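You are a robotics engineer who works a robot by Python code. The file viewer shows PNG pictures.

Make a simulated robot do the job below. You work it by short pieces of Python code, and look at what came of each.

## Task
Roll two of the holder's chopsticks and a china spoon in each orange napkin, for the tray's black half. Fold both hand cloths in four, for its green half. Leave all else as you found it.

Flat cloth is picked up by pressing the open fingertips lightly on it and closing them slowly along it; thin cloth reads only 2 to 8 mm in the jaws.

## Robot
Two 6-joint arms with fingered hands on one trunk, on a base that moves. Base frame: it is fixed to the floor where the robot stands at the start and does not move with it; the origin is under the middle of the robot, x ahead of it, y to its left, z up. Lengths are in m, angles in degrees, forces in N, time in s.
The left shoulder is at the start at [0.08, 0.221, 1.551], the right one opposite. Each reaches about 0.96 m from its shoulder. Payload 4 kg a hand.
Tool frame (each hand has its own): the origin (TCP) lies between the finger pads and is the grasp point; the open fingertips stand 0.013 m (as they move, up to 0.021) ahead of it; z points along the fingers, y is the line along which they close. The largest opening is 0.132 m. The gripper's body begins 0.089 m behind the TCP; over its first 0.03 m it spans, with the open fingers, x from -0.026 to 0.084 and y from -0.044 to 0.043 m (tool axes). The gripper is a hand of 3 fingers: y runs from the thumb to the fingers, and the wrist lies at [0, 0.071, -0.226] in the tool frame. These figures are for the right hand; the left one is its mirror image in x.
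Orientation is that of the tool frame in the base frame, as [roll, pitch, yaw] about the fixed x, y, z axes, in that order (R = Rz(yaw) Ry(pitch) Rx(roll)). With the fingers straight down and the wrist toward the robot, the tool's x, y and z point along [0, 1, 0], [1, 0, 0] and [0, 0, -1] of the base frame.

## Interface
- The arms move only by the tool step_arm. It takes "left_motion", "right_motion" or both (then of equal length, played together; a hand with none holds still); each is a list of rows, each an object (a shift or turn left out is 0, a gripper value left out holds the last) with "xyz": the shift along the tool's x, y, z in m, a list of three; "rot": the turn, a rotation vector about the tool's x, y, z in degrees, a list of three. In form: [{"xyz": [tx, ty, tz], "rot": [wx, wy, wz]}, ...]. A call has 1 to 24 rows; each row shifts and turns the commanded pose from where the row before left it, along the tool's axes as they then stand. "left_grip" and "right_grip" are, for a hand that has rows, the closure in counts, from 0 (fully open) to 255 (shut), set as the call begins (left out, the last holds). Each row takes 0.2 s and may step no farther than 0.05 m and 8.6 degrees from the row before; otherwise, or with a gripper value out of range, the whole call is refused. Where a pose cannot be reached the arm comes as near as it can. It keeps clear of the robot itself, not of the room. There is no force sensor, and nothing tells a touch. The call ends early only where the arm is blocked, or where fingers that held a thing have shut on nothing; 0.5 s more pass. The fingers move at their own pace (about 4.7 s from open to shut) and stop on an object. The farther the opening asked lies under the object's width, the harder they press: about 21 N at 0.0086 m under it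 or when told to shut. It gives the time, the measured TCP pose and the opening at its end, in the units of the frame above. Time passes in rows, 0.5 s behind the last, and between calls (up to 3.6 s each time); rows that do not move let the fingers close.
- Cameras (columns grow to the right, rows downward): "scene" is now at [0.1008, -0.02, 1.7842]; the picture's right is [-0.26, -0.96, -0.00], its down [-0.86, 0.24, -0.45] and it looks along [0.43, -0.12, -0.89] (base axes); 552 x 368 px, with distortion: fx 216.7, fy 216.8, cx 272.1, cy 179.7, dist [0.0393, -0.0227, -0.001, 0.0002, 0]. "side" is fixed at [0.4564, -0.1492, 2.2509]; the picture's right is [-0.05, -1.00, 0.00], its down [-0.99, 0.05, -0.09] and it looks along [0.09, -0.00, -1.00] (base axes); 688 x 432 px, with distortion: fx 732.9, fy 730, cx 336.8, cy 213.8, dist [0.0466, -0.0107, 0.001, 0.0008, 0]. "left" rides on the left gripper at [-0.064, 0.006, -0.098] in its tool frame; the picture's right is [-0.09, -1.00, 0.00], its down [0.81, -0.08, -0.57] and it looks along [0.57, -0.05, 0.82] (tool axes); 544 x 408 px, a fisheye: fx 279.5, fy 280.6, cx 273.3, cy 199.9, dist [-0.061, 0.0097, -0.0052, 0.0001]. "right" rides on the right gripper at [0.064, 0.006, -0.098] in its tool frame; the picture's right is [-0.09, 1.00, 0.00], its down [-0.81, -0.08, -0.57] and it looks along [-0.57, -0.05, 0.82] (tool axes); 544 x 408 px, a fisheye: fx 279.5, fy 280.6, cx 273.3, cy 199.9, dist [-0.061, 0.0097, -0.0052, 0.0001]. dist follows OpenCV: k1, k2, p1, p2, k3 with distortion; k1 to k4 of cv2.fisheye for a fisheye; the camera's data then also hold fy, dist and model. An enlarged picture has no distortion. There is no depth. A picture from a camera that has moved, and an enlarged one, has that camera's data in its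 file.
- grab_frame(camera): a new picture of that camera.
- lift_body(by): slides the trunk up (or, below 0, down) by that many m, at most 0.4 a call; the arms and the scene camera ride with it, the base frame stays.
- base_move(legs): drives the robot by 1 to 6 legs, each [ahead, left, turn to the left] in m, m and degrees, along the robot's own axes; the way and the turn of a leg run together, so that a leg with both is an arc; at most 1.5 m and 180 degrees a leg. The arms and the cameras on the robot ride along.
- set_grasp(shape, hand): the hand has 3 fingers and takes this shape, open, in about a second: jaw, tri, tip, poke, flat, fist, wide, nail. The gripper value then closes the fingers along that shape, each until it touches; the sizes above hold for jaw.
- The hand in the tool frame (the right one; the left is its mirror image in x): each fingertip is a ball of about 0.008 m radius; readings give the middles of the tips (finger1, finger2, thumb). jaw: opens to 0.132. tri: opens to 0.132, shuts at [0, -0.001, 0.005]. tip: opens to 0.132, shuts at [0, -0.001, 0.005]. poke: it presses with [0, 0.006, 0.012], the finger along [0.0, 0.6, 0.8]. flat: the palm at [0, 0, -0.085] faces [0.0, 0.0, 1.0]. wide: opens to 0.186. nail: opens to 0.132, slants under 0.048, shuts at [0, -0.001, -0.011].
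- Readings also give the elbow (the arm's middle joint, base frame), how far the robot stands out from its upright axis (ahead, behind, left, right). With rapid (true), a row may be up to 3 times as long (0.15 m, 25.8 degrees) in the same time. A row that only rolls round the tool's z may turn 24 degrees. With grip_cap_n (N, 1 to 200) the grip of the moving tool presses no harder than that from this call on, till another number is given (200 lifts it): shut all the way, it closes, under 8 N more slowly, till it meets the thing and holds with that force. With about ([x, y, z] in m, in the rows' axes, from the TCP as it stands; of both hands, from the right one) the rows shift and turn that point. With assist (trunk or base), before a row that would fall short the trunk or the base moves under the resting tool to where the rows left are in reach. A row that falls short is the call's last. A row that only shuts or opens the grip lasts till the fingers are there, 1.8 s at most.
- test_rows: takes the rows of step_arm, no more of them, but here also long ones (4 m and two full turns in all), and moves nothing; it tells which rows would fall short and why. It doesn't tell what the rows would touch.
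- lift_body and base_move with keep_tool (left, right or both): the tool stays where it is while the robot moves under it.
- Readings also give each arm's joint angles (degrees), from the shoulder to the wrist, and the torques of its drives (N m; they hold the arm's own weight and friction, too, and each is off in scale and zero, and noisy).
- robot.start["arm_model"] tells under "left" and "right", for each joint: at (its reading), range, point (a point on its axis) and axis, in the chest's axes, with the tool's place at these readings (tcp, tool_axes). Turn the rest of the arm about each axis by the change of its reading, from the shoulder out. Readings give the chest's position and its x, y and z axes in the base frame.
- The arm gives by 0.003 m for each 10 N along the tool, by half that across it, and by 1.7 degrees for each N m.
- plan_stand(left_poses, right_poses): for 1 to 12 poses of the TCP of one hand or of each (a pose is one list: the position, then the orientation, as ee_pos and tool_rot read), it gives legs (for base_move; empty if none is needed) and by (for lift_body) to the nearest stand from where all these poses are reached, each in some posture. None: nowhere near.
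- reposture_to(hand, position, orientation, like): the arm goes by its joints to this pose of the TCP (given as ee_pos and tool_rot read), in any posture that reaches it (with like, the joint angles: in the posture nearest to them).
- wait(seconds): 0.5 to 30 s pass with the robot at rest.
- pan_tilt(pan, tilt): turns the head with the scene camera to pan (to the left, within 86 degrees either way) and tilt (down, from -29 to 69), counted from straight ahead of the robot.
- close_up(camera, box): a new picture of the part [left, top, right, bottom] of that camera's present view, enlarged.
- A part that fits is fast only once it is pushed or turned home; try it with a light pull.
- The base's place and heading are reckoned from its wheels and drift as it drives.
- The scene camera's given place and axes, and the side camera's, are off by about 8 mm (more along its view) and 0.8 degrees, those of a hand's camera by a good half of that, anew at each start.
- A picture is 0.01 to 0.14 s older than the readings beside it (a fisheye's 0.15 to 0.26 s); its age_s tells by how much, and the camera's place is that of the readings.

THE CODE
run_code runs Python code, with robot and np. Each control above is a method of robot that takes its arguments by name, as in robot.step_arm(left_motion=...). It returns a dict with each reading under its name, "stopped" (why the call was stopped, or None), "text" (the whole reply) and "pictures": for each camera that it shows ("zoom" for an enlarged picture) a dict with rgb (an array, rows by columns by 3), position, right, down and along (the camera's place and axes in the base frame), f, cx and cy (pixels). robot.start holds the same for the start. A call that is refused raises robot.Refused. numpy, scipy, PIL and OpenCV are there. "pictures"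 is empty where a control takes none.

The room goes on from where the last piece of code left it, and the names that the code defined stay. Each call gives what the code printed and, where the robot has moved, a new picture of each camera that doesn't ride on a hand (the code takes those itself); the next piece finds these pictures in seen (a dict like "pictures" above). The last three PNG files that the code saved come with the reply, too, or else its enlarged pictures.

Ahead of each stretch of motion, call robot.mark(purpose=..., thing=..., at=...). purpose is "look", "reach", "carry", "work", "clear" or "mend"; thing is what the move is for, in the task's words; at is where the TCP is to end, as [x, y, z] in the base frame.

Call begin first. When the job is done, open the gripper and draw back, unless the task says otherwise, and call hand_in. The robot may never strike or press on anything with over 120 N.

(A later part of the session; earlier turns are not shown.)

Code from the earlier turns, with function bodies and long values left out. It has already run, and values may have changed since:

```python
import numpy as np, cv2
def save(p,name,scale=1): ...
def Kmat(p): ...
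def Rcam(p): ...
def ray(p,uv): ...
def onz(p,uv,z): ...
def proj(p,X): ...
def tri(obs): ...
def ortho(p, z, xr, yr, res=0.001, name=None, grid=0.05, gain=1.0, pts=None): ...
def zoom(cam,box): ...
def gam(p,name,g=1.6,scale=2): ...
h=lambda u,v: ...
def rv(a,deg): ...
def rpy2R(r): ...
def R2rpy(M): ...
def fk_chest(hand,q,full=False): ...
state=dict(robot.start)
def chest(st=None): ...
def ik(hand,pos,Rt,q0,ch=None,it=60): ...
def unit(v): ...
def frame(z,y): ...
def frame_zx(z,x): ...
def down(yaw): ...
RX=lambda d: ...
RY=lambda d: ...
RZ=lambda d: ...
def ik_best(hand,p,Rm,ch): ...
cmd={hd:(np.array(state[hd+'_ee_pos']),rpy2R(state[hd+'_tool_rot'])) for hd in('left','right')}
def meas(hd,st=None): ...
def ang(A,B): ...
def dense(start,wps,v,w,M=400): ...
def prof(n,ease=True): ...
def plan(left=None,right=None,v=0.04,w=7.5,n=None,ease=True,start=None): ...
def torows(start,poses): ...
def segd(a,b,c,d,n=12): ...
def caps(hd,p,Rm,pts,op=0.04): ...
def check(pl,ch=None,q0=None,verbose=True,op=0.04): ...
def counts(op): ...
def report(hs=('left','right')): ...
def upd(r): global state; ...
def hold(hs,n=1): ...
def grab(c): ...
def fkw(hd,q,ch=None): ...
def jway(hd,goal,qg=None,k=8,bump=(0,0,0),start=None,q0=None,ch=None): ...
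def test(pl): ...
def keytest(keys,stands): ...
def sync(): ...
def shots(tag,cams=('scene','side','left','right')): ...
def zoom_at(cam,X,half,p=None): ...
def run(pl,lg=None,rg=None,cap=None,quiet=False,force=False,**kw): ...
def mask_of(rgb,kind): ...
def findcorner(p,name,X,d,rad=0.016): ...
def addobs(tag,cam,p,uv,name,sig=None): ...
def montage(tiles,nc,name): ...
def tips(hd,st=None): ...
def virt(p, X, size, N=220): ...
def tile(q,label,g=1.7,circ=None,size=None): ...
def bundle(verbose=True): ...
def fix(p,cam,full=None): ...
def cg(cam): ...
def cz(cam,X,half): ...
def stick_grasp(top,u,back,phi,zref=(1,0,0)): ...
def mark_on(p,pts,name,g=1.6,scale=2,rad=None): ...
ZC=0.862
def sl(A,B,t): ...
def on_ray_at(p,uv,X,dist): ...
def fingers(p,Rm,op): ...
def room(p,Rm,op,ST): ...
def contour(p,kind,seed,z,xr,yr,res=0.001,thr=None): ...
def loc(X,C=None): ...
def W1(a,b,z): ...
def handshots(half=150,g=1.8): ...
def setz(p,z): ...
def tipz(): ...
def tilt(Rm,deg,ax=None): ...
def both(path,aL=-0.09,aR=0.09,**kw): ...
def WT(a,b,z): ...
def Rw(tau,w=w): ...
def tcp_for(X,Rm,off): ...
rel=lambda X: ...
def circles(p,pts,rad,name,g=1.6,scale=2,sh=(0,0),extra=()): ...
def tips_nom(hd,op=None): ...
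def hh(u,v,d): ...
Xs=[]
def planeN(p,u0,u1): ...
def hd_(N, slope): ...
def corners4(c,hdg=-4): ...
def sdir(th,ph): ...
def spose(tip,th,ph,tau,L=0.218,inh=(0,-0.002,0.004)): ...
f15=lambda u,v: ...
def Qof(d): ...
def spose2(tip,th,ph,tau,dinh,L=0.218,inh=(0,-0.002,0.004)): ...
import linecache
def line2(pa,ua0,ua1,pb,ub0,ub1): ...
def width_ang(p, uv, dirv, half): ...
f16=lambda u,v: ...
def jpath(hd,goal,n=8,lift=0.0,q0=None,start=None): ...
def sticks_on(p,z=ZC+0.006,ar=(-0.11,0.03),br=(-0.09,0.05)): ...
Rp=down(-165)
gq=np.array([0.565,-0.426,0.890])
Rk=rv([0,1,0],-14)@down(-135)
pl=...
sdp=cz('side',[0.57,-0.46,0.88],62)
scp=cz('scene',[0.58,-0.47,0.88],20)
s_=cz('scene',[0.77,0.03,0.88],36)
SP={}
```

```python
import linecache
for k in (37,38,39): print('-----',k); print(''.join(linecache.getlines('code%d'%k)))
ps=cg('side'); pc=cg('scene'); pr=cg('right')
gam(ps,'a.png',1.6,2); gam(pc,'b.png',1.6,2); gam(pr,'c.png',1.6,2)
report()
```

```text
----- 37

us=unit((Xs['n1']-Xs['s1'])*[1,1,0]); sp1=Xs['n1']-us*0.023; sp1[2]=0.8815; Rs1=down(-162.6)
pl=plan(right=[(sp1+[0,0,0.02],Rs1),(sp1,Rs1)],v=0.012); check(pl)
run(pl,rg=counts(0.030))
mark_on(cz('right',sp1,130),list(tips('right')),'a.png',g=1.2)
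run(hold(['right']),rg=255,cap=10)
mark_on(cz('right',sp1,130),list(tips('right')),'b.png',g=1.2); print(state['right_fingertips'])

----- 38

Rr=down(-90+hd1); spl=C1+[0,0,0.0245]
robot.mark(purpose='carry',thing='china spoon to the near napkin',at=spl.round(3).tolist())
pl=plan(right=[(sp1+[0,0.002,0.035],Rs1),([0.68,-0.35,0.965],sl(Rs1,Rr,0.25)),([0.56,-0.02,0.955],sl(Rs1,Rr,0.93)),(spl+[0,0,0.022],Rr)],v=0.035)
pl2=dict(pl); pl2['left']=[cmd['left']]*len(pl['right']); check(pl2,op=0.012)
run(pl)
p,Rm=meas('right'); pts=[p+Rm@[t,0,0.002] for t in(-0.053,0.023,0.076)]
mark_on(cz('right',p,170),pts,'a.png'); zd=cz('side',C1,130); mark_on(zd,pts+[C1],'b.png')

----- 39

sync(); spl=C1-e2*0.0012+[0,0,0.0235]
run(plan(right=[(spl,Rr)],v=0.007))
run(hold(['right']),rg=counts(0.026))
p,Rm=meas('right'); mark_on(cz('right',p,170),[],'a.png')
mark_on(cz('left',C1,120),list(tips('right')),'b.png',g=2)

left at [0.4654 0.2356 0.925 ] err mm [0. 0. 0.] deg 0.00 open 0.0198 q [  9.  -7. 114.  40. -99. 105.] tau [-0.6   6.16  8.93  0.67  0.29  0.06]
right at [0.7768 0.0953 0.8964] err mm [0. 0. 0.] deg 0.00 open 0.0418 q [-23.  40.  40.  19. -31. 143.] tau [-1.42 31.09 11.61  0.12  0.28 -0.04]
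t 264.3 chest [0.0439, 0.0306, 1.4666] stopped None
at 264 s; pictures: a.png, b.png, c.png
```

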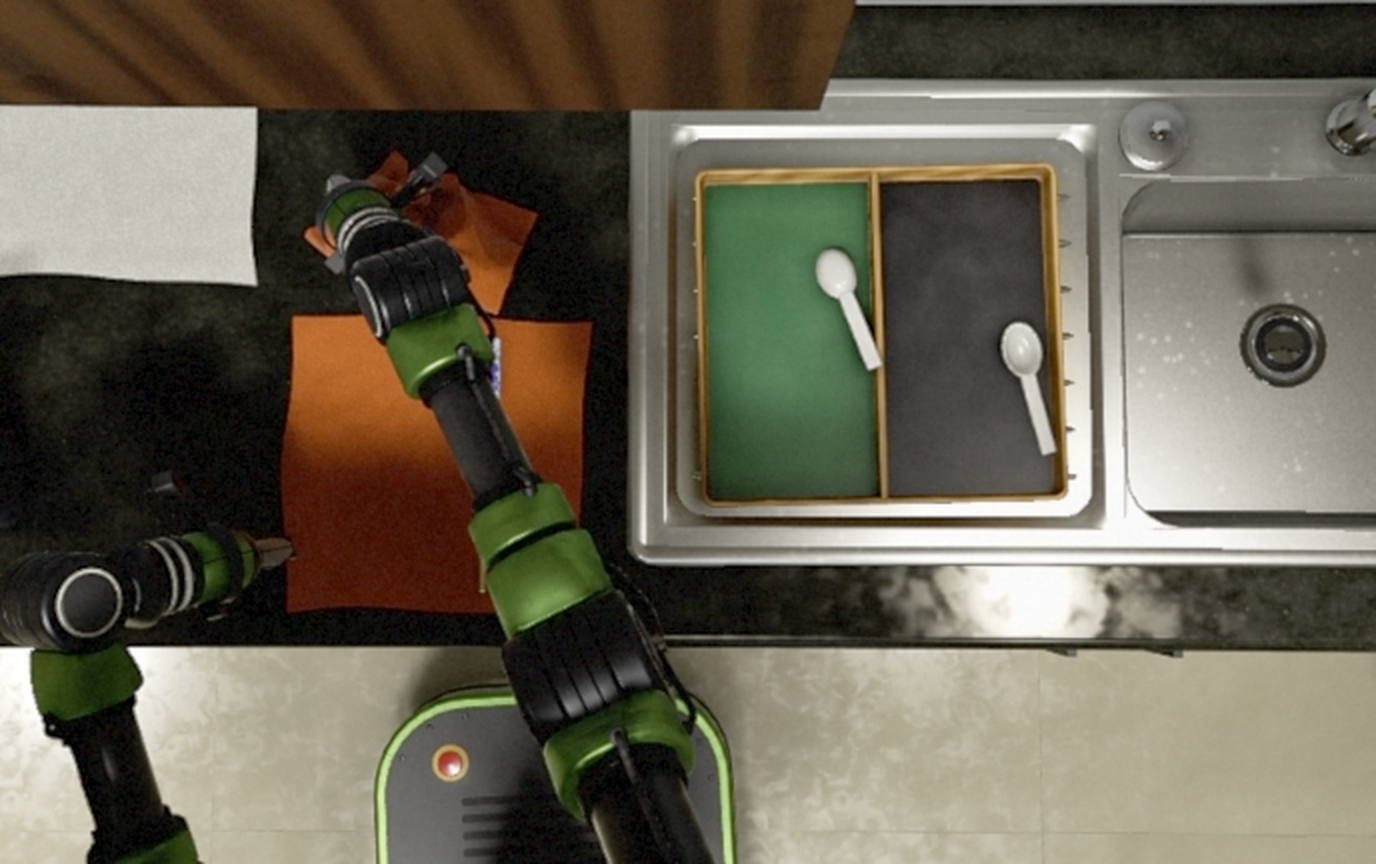

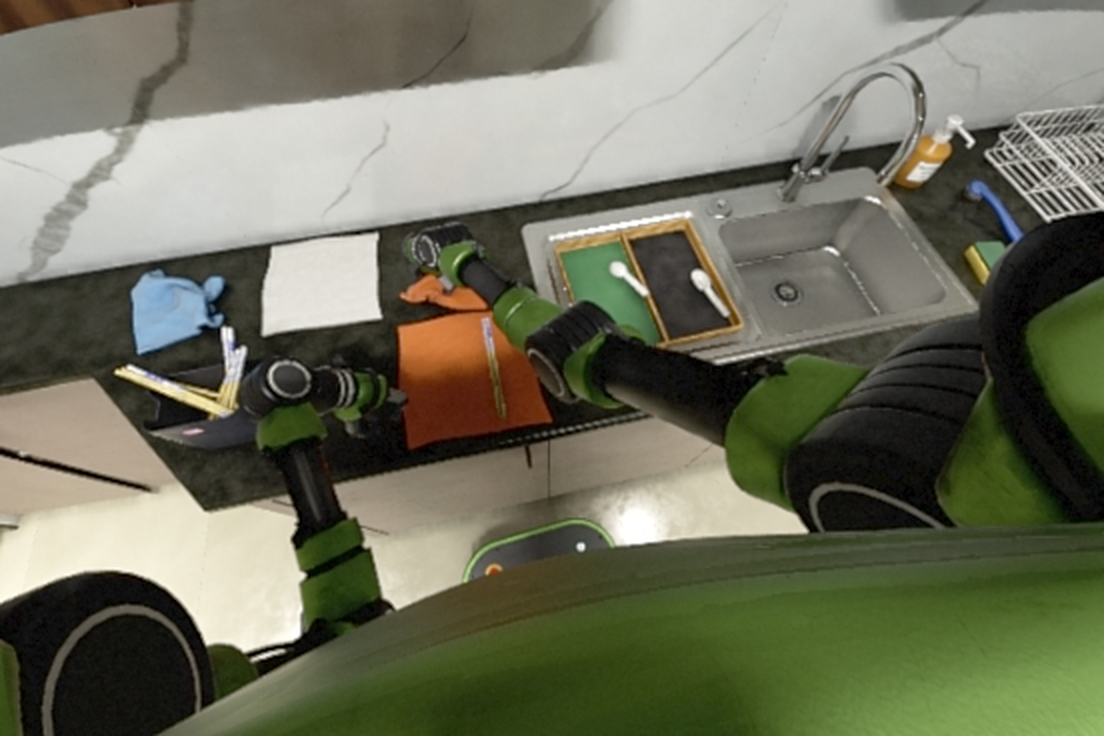

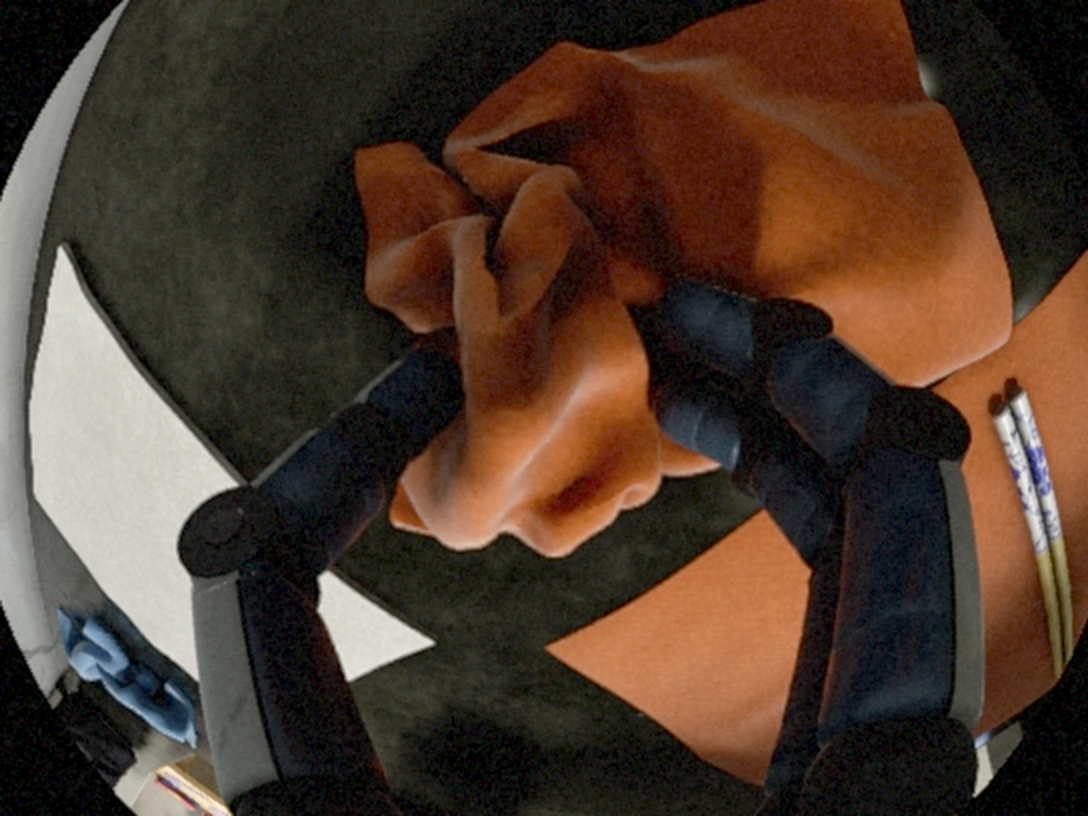

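```python
X0=np.array([0.60,-0.495,0.873])
za=cz('side',X0,50); zb=cz('scene',X0,40)
print(za['rgb'].shape, zb['rgb'].shape)
S2=[np.array([0.635,-0.487,0.876]),np.array([0.605,-0.4916,0.874]),np.array([0.532,-0.508,0.867])]
mark_on(za,S2,'a.png',g=1.0,scale=1); mark_on(zb,S2,'b.png',g=1.0,scale=1)
print({k:v.round(4) for k,v in Xs.items()} if isinstance(Xs,dict) else Xs)
Rh=rv([1,0,0],-5)@down(-77.5)
print(Rh.round(3))
tp=np.array([0,0.0235,0.005])
ph=np.array([0.635,-0.487,0.881])-Rh@tp
print(ph, (ph+Rh@[0,-0.0235,0.004]))
Rk=cmd['right'][1]
pl=plan(right=[(cmd['right'][0]+[0,0,0.05],Rk),([0.72,-0.1,0.97],sl(Rk,Rh,0.3)),([0.65,-0.40,0.95],sl(Rk,Rh,0.95)),(ph+[0,0,0.03],Rh)],v=0.04)
check(pl,op=0.03); test(pl)
```

```text
(433, 688, 3) (372, 552, 3)
[array([ 0.70315084, -0.31008584,  0.89965281]), array([ 0.69933391, -0.30886994,  0.89621471])]
[[ 0.976  0.216  0.   ]
 [ 0.216 -0.973 -0.087]
 [-0.019  0.085 -0.996]]
[ 0.62991367 -0.46370857  0.88398136] [ 0.62482734 -0.44120154  0.87799697]
right 18 rows; ik err 0.0000 0.0 qmin [ -23.   25.   42.   16. -114.   49.] qmax [ 32.  43.  80.  40. -34. 147.] end [  32.   43.   42.   25. -109.   49.] dq 9.0
   near: {}
every row is in reach
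right fingertips at the last pose, as now bent (base frame): [[0.649, -0.49, 0.912], [0.626, -0.495, 0.912], [0.625, -0.436, 0.908]]
at 264 s; pictures: scene, side, a.png, b.png
```

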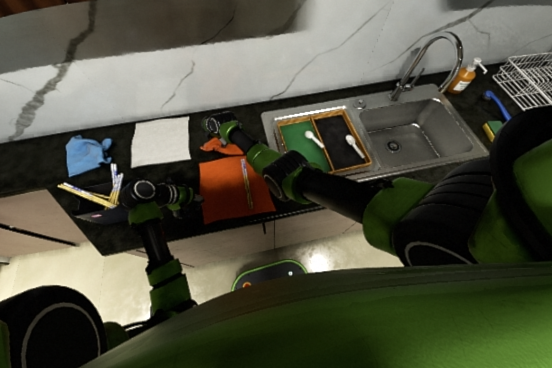

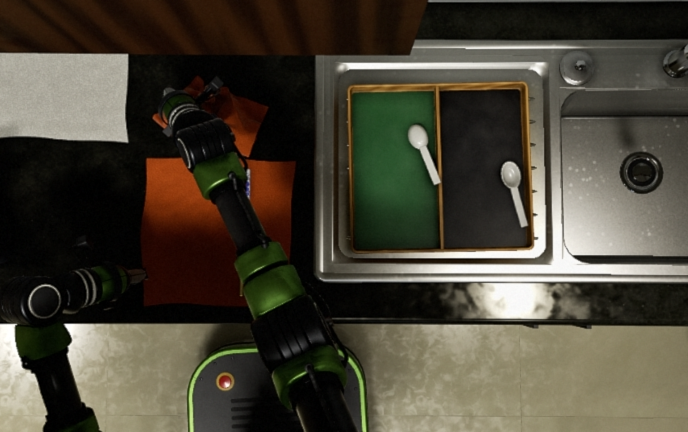

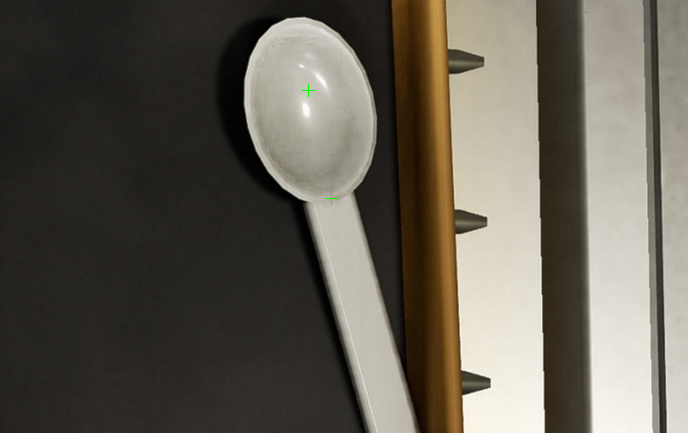

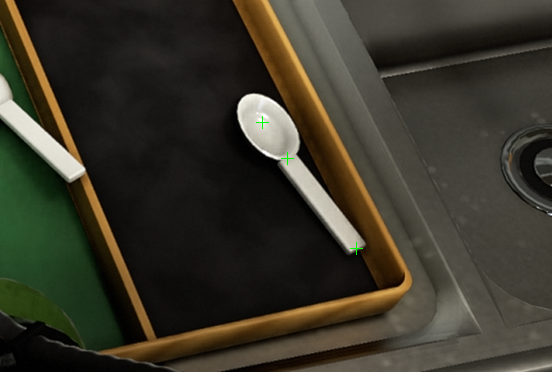

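```python
Rh=rv([1,0,0],-5)@down(-79)
ph=np.array([0.6295,-0.4875,0.881])-Rh@tp
robot.mark(purpose='reach',thing='china spoon in the black half',at=ph.round(3).tolist())
p0=cmd['right'][0]
run(plan(right=[(p0+[0,0,0.05],Rk)],v=0.02,n=3),rg=counts(0.052),quiet=True)
pl=plan(right=[([0.72,-0.1,0.975],sl(Rk,Rh,0.3)),([0.645,-0.40,0.95],sl(Rk,Rh,0.95)),(ph+[0,0,0.02],Rh)],v=0.042)
check(pl,op=0.03)
run(pl,rg=counts(0.030))
T=tips('right'); print(T.round(4))
mark_on(cz('right',cmd['right'][0],150),list(T)+[np.array([0.6295,-0.4868,0.876])]+S2[1:],'a.png',g=1.2,scale=2)
ps=cg('side'); ortho(ps,ZC,(0.38,0.90),(-0.15,0.30),res=0.0006,name='b.png',gain=1.5)
```

```text
right 17 rows; ik err 0.0000 0.0 qmin [ -22.   25.   42.   17. -114.   50.] qmax [ 32.  42.  80.  40. -44. 144.] end [  32.   42.   42.   26. -108.   50.] dq 8.0
   near: {}
right at [ 0.6269 -0.4654  0.9054] err mm [ 1.9 -1.3  1.4] deg 0.29 open 0.0301 q [  32.   41.   44.   26. -109.   50.] tau [-1.78 29.35 10.12  0.5  -0.83 -0.03]
t 270.4 chest [0.0437, 0.0283, 1.4666] stopped None
[[ 0.6431 -0.4854  0.9017]
 [ 0.6191 -0.4907  0.9025]
 [ 0.6232 -0.4429  0.8997]]
at 270 s; pictures: scene, side, a.png, b.png
```

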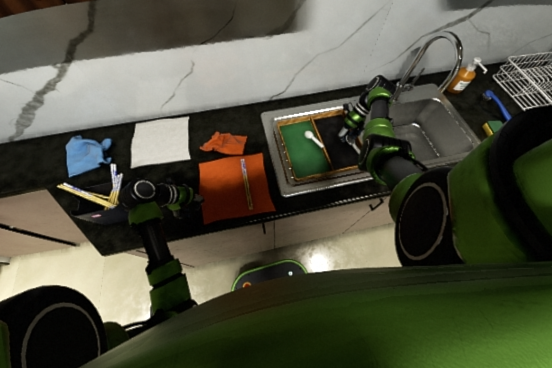

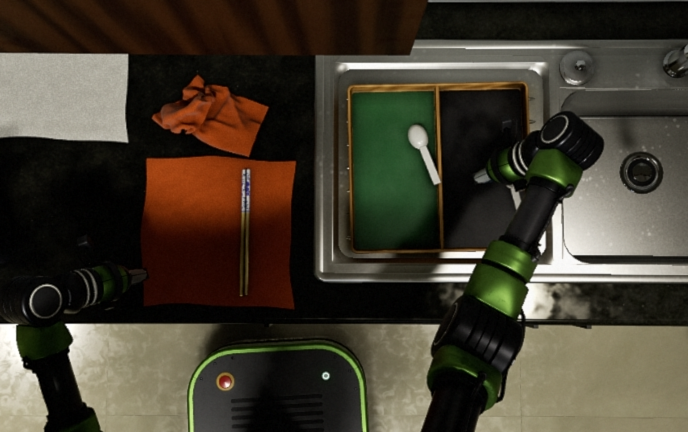

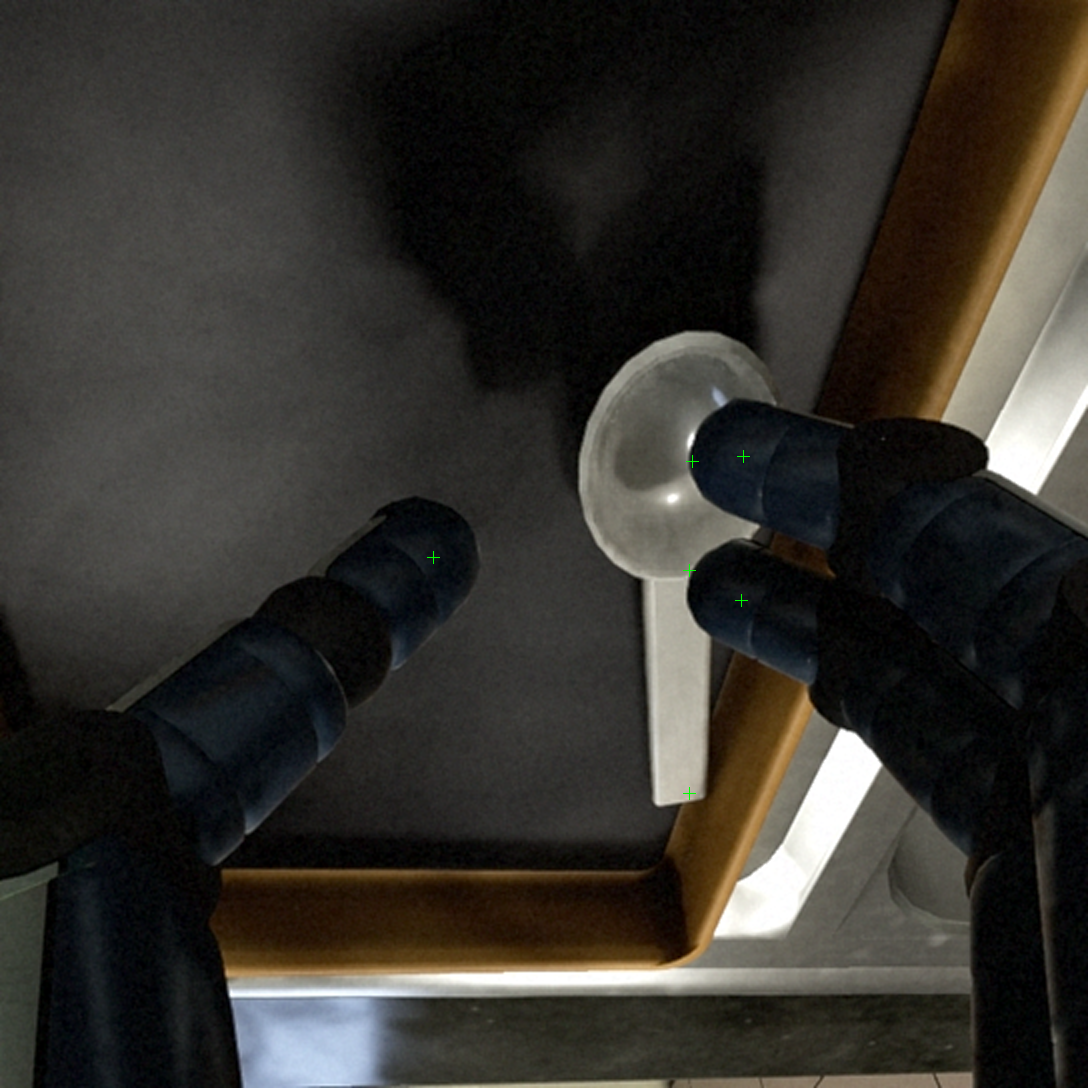

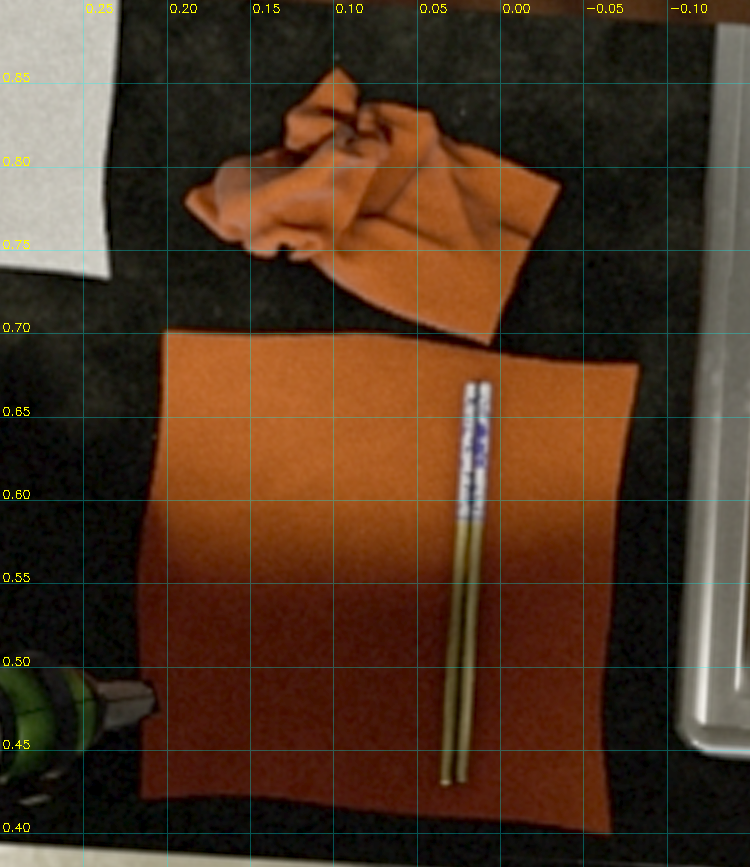

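```python
sync(); pm,Rm=cmd['right']
pd=pm+[-0.0015,0.0025,-0.0228]
robot.mark(purpose='work',thing='china spoon, slid off the tray wall',at=(pd+[0.002,0.042,0]).round(3).tolist())
run(plan(right=[(pd,Rm)],v=0.010))
T=tips('right'); print(T.round(4))
mark_on(cz('right',cmd['right'][0],150),list(T),'a.png',g=1.2,scale=1.5)
run(plan(right=[(pd+[0.002,0.042,0],Rm)],v=0.010))
T=tips('right'); print(T.round(4))
pr=cz('right',cmd['right'][0],150)
mark_on(pr,list(T),'b.png',g=1.2,scale=2)
```

```text
right at [ 0.6261 -0.4637  0.8881] err mm [ 0.7 -0.8  5.5] deg 0.55 open 0.0307 q [  32.   42.   39.   25. -105.   49.] tau [-2.18 22.72  4.67  0.43 -0.61 -0.08]
t 271.4 chest [0.0415, 0.0296, 1.4669] stopped None
[[ 0.6423 -0.4838  0.8847]
 [ 0.6182 -0.489   0.8854]
 [ 0.6225 -0.4412  0.8822]]
right at [ 0.6274 -0.4204  0.8818] err mm [-0.   0.5 -0.8] deg 0.10 open 0.0301 q [  28.   36.   48.   27. -107.   54.] tau [-1.57 28.56  9.41  0.53 -0.75  0.06]
t 273.1 chest [0.0437, 0.0287, 1.4666] stopped None
[[ 0.6436 -0.4404  0.8782]
 [ 0.6196 -0.4457  0.879 ]
 [ 0.6237 -0.3979  0.8761]]
at 273 s; pictures: scene, side, a.png, b.png
```

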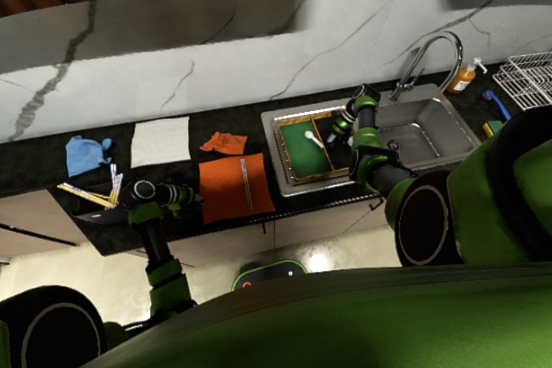

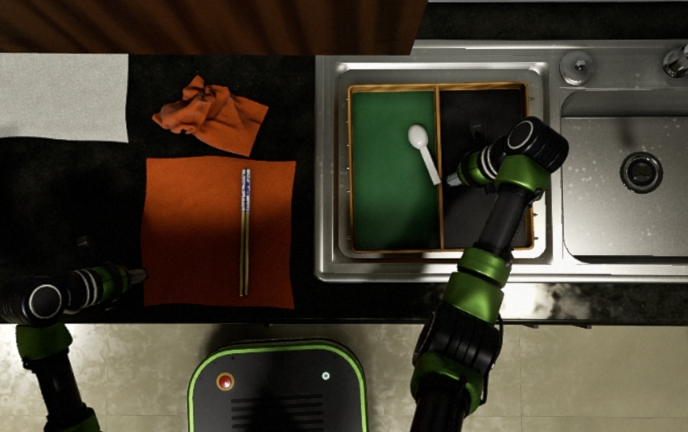

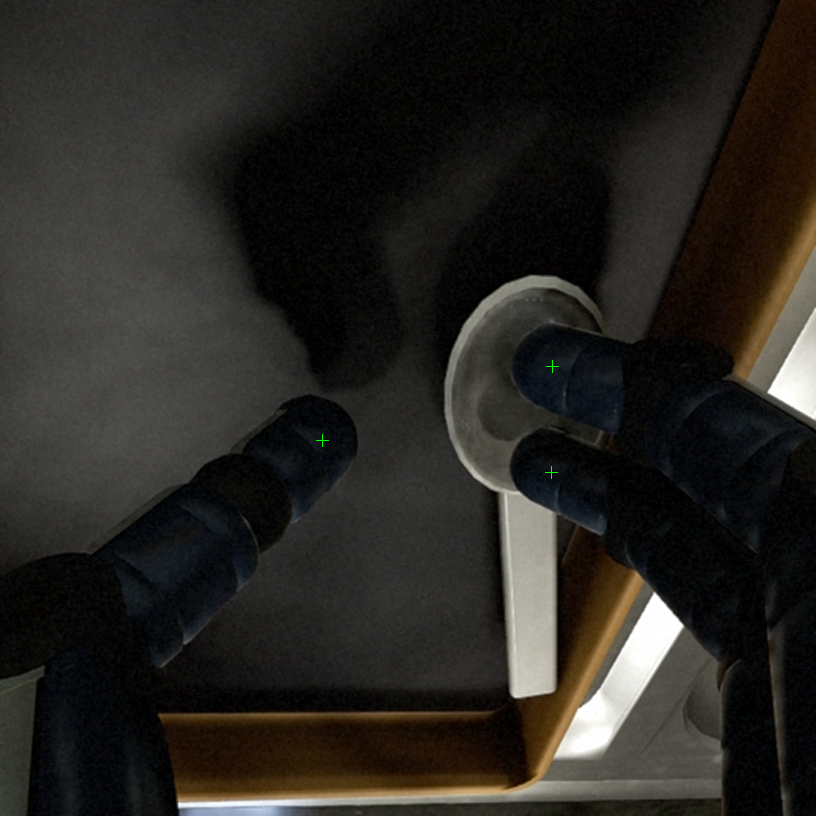

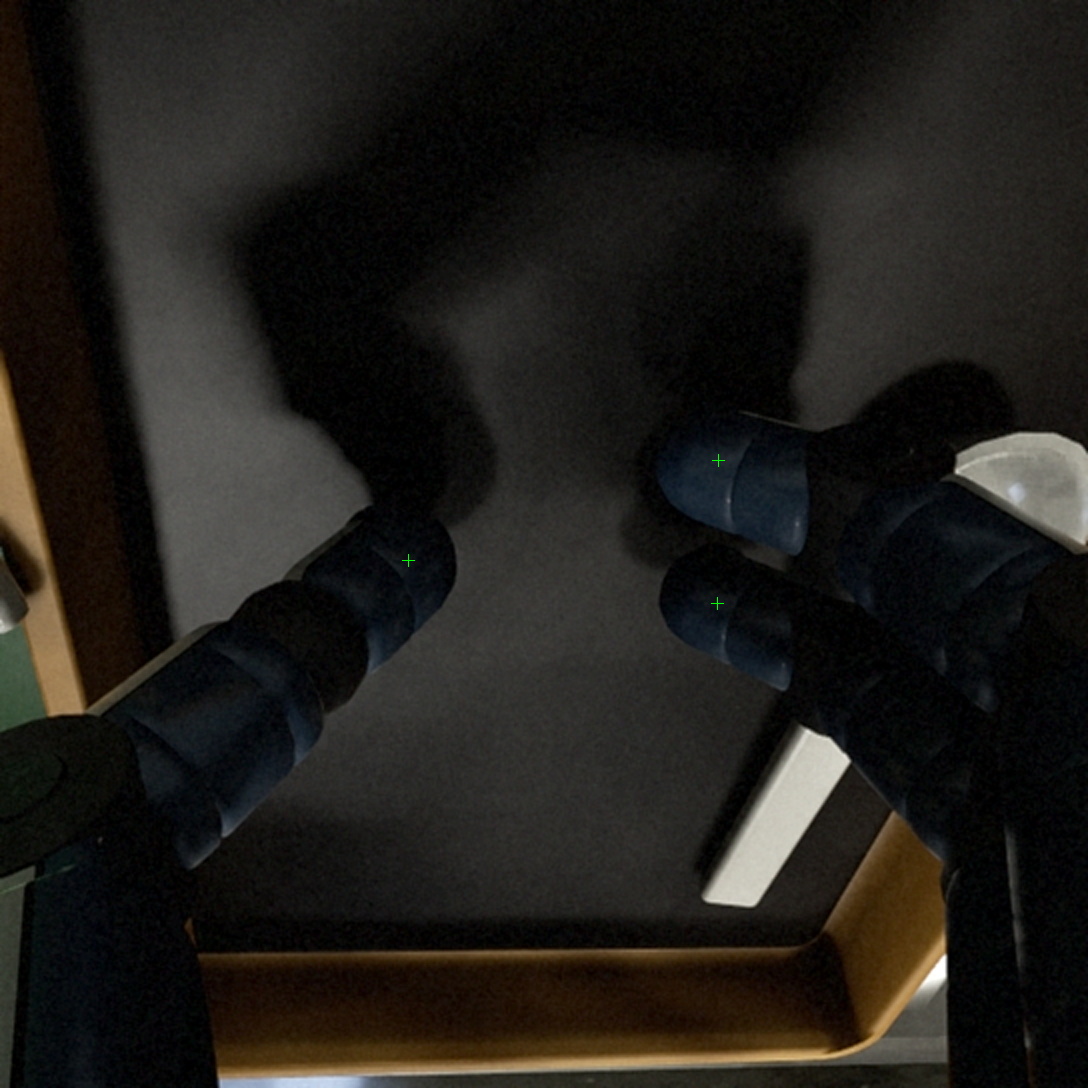

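```python
pr=cg('right'); gam(pr,'a.png',1.2,2)
zb=cz('scene',np.array([0.58,-0.47,0.873]),40); mark_on(zb,S2,'b.png',g=1.0,scale=2)
ortho(pr,0.872,(0.48,0.70),(-0.56,-0.36),res=0.0003,name='c.png',gain=1.3,grid=0.02)
```

```text
at 273 s; pictures: a.png, b.png, c.png
```

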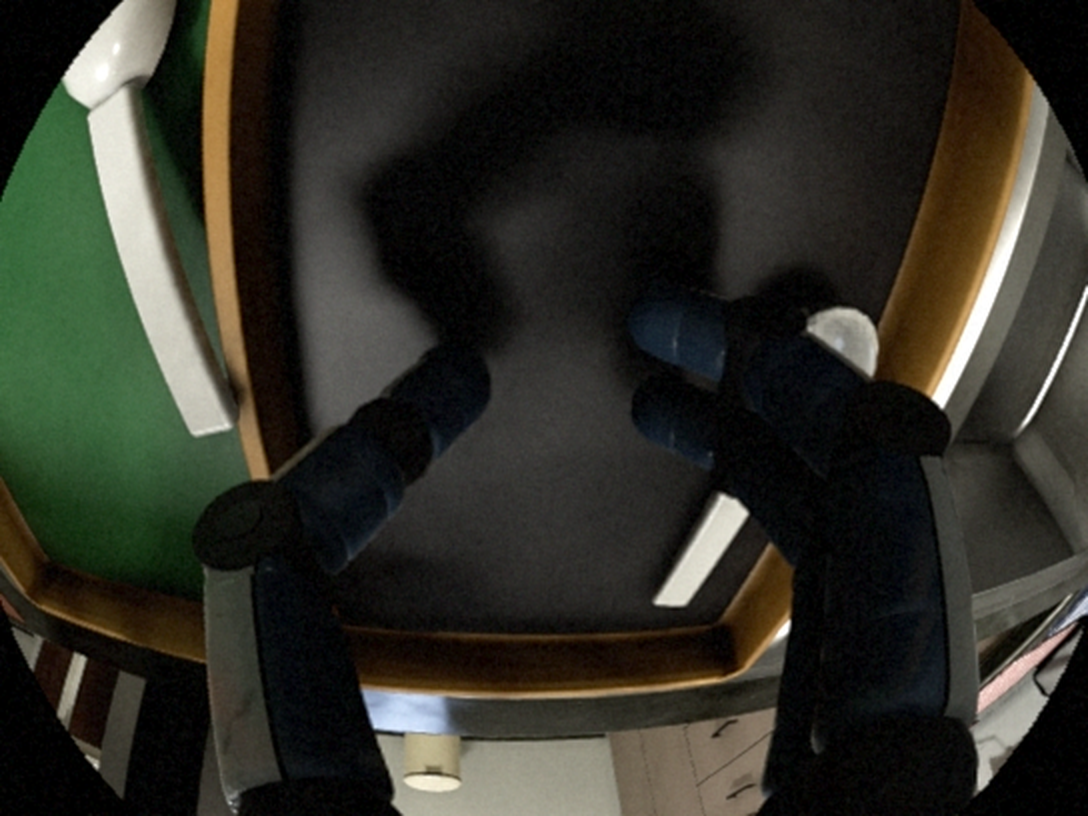

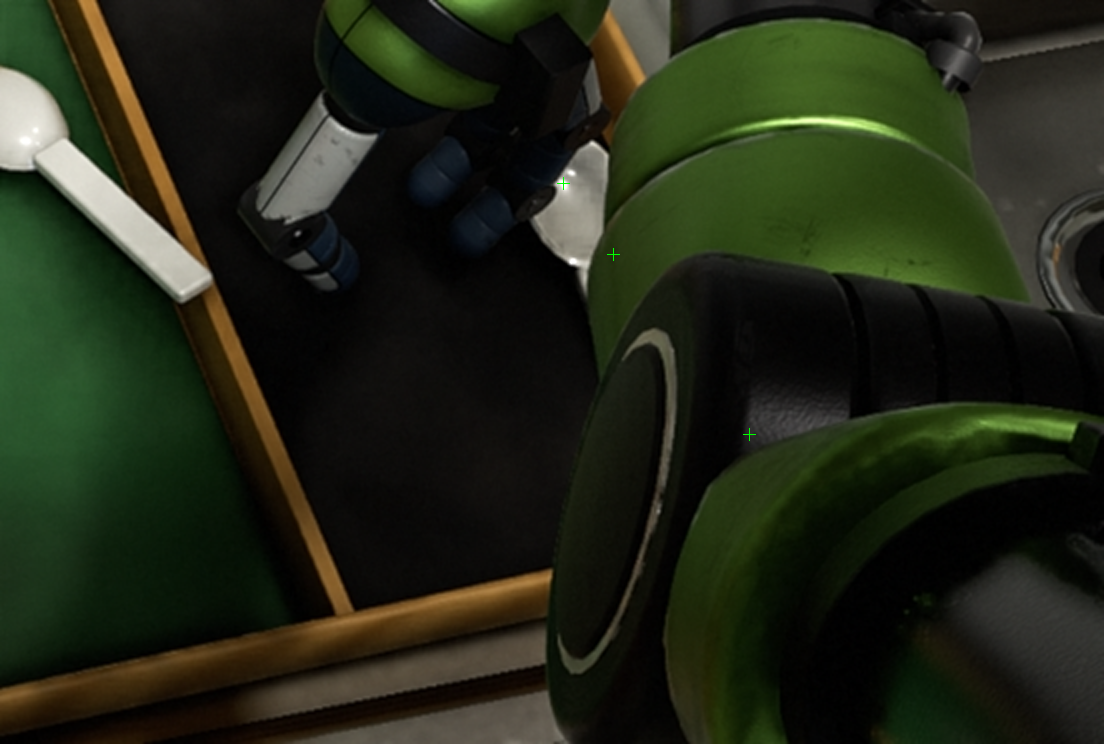

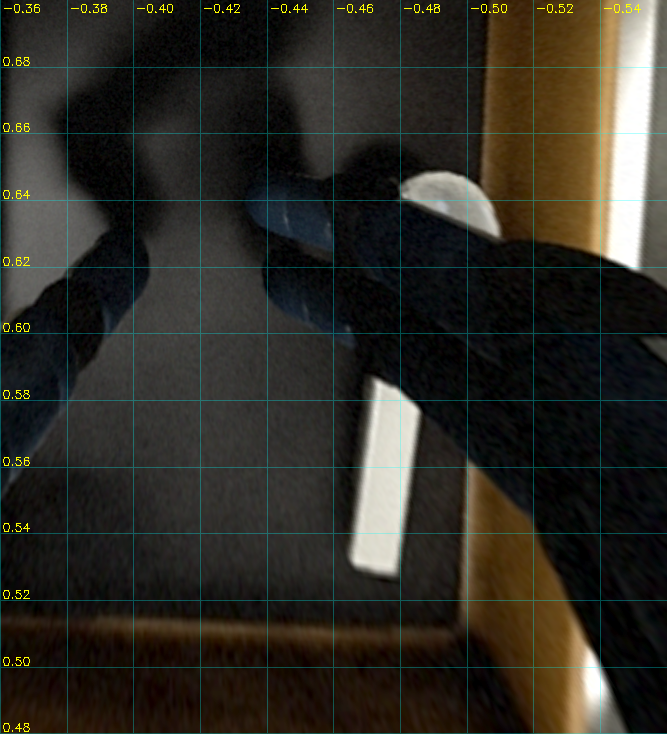

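```python
sync(); pm,Rm=cmd['right']
Rh2=rv([1,0,0],-5)@down(-97.5)
ph2=np.array([0.562,-0.480,0.881])-Rh2@tp
robot.mark(purpose='mend',thing='china spoon, slid off the tray wall by its handle',at=ph2.round(3).tolist())
pl=plan(right=[(pm+[-0.012,0.0,0.014],sl(Rm,Rh2,0.2)),(ph2+[0.004,0.002,0.016],sl(Rm,Rh2,0.9)),(ph2+[0,0,0.010],Rh2)],v=0.02)
run(pl)
T=tips('right'); print(T.round(4))
pr=cg('right'); ortho(pr,0.873,(0.50,0.66),(-0.54,-0.42),res=0.0002,name='a.png',gain=1.3,grid=0.01,pts=list(T))
mark_on(cz('right',cmd['right'][0],150),list(T)+[t*[1,1,0]+[0,0,0.873] for t in T],'b.png',g=1.2,scale=2)
```

```text
right at [ 0.5649 -0.4566  0.8948] err mm [-0.2 -0.2  0.8] deg 0.34 open 0.0301 q [  36.   25.   69.   32. -109.   68.] tau [-1.120e+00  2.409e+01  9.950e+00  5.000e-01 -4.100e-01  2.000e-02]
t 274.6 chest [0.0431, 0.0285, 1.4666] stopped None
[[ 0.5741 -0.4807  0.8917]
 [ 0.5496 -0.4782  0.8917]
 [ 0.5686 -0.4341  0.889 ]]
at 275 s; pictures: scene, side, a.png, b.png
```

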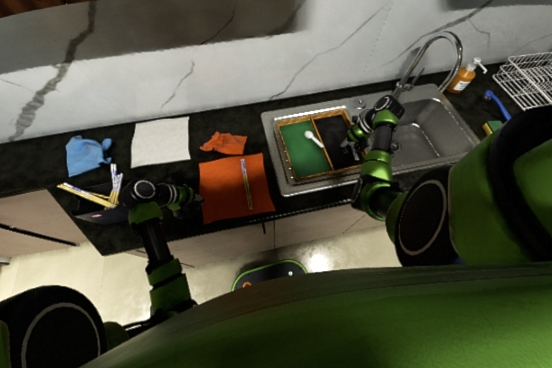

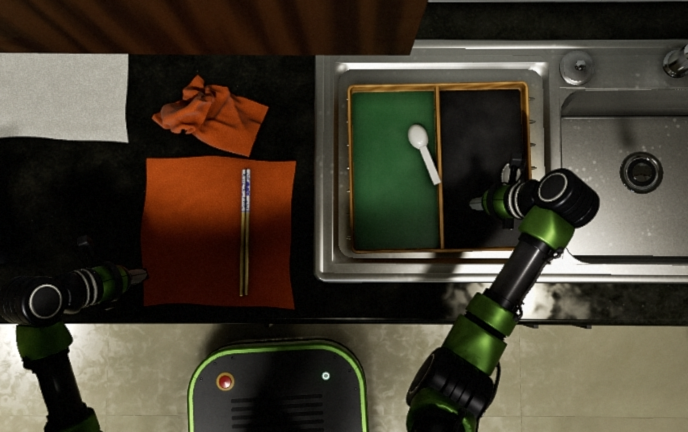

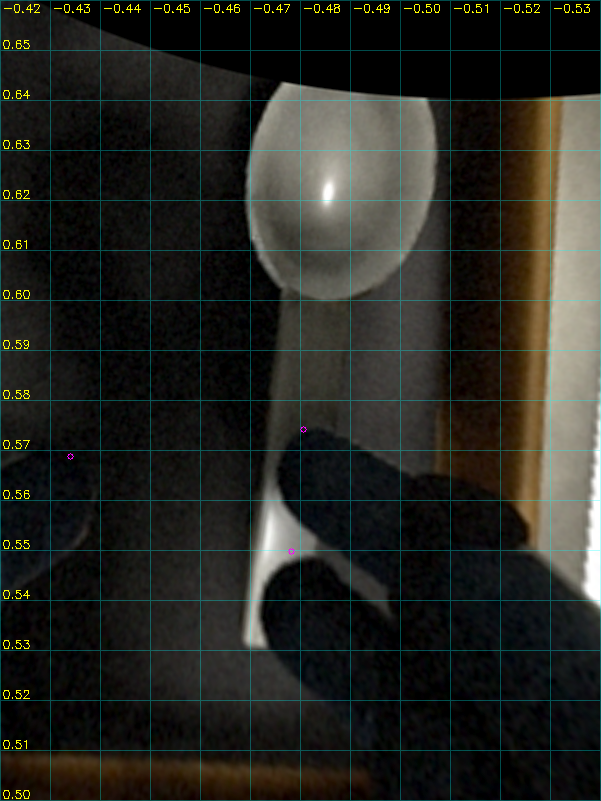

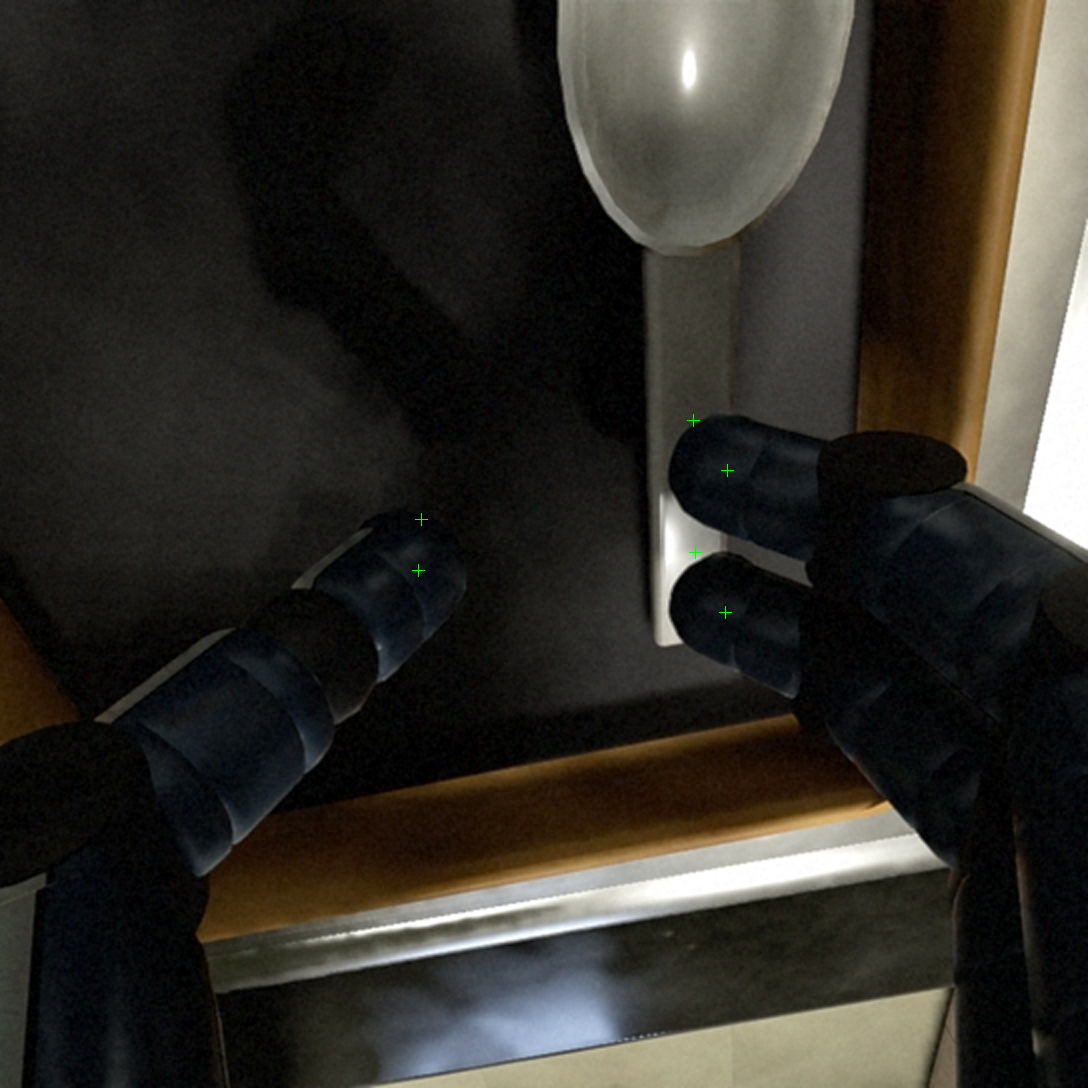

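```python
sync(); pm,Rm=cmd['right']
pd=pm+[0.0,-0.002,-0.0122]
run(plan(right=[(pd,Rm)],v=0.007))
T=tips('right'); print(T.round(4))
mark_on(cz('right',cmd['right'][0],150),list(T),'a.png',g=1.2,scale=2)
```

```text
right at [ 0.5647 -0.4587  0.884 ] err mm [-0.2 -0.1  1.4] deg 0.10 open 0.0301 q [  36.   25.   67.   32. -107.   66.] tau [-1.07 23.24  9.14  0.29 -0.37 -0.05]
t 275.4 chest [0.0429, 0.0287, 1.4667] stopped None
[[ 0.574  -0.4824  0.8807]
 [ 0.5494 -0.4803  0.8809]
 [ 0.5684 -0.4362  0.8782]]
at 275 s; pictures: scene, side, a.png
```

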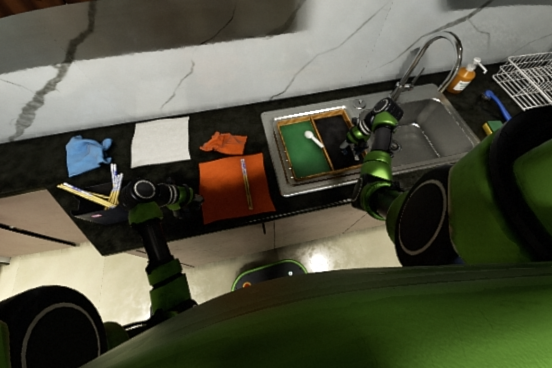

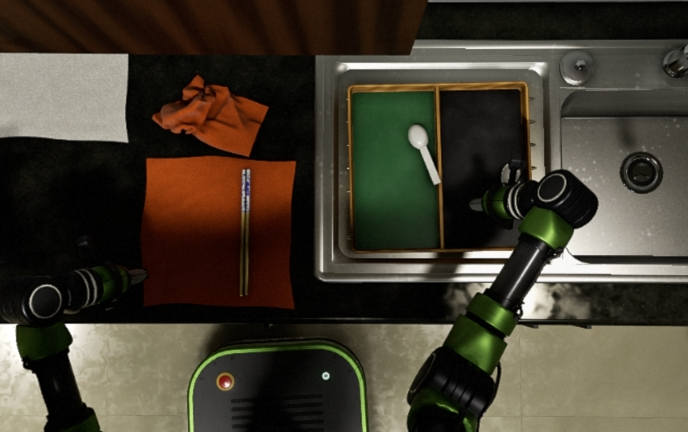

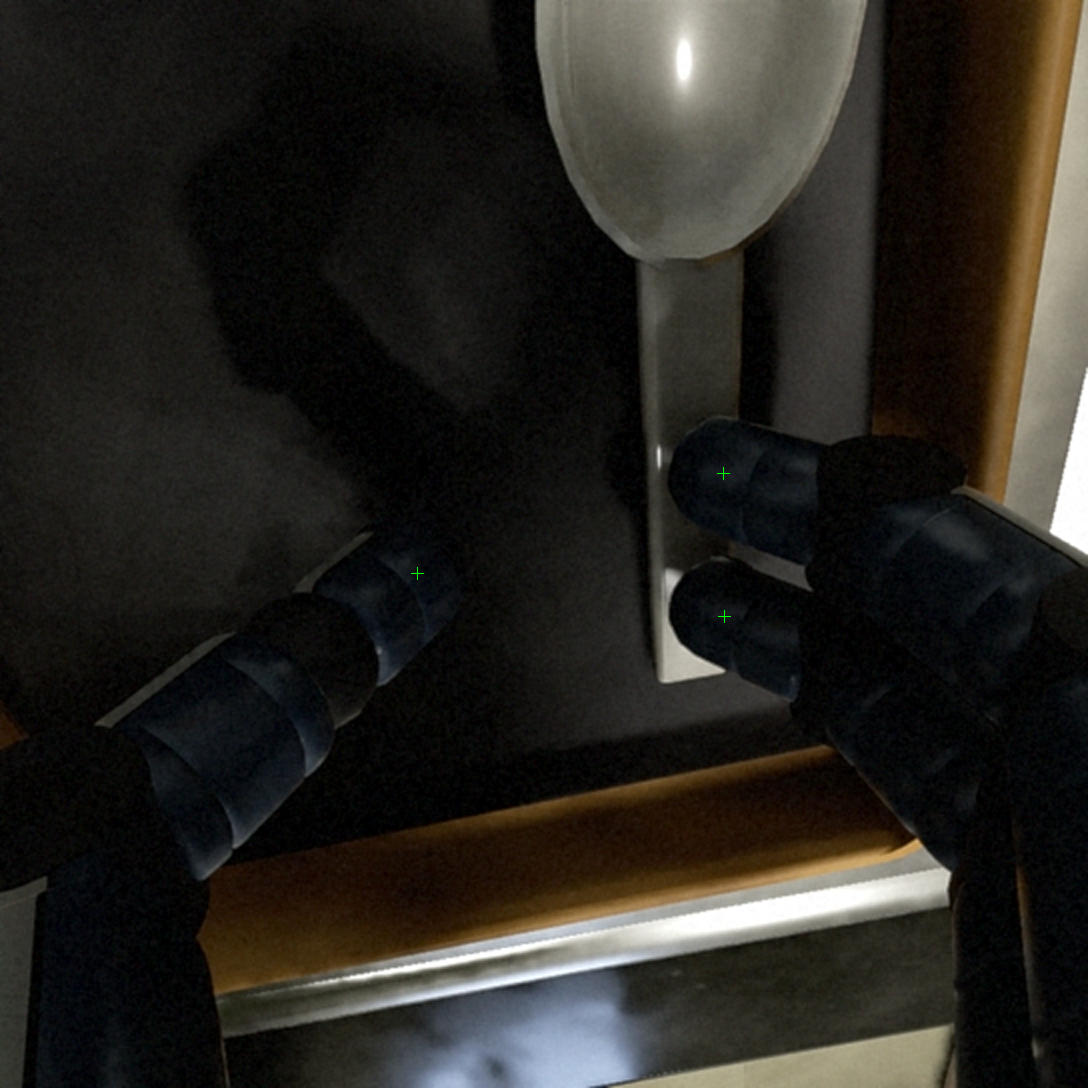

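```python
pd2=pd+[0.001,0.002,-0.0012]
run(plan(right=[(pd2,Rm),(pd2+[0.004,0.030,0],Rm)],v=0.007))
T=tips('right'); print(T.round(4))
pr=cg('right'); ortho(pr,0.873,(0.50,0.66),(-0.52,-0.40),res=0.0002,name='b.png',gain=1.3,grid=0.01,pts=list(T))
mark_on(cz('right',cmd['right'][0],150),list(T),'a.png',g=1.2,scale=2)
```

```text
right at [ 0.5701 -0.4268  0.8809] err mm [ 0.2 -0.2 -0.5] deg 0.00 open 0.0301 q [  33.   23.   70.   33. -106.   70.] tau [-2.06 22.94 10.77  0.6  -0.62  0.05]
t 277.3 chest [0.0434, 0.0285, 1.4666] stopped None
[[ 0.5792 -0.4522  0.8776]
 [ 0.5548 -0.4484  0.8778]
 [ 0.5738 -0.4043  0.8751]]
at 278 s; pictures: scene, side, b.png, a.png
```

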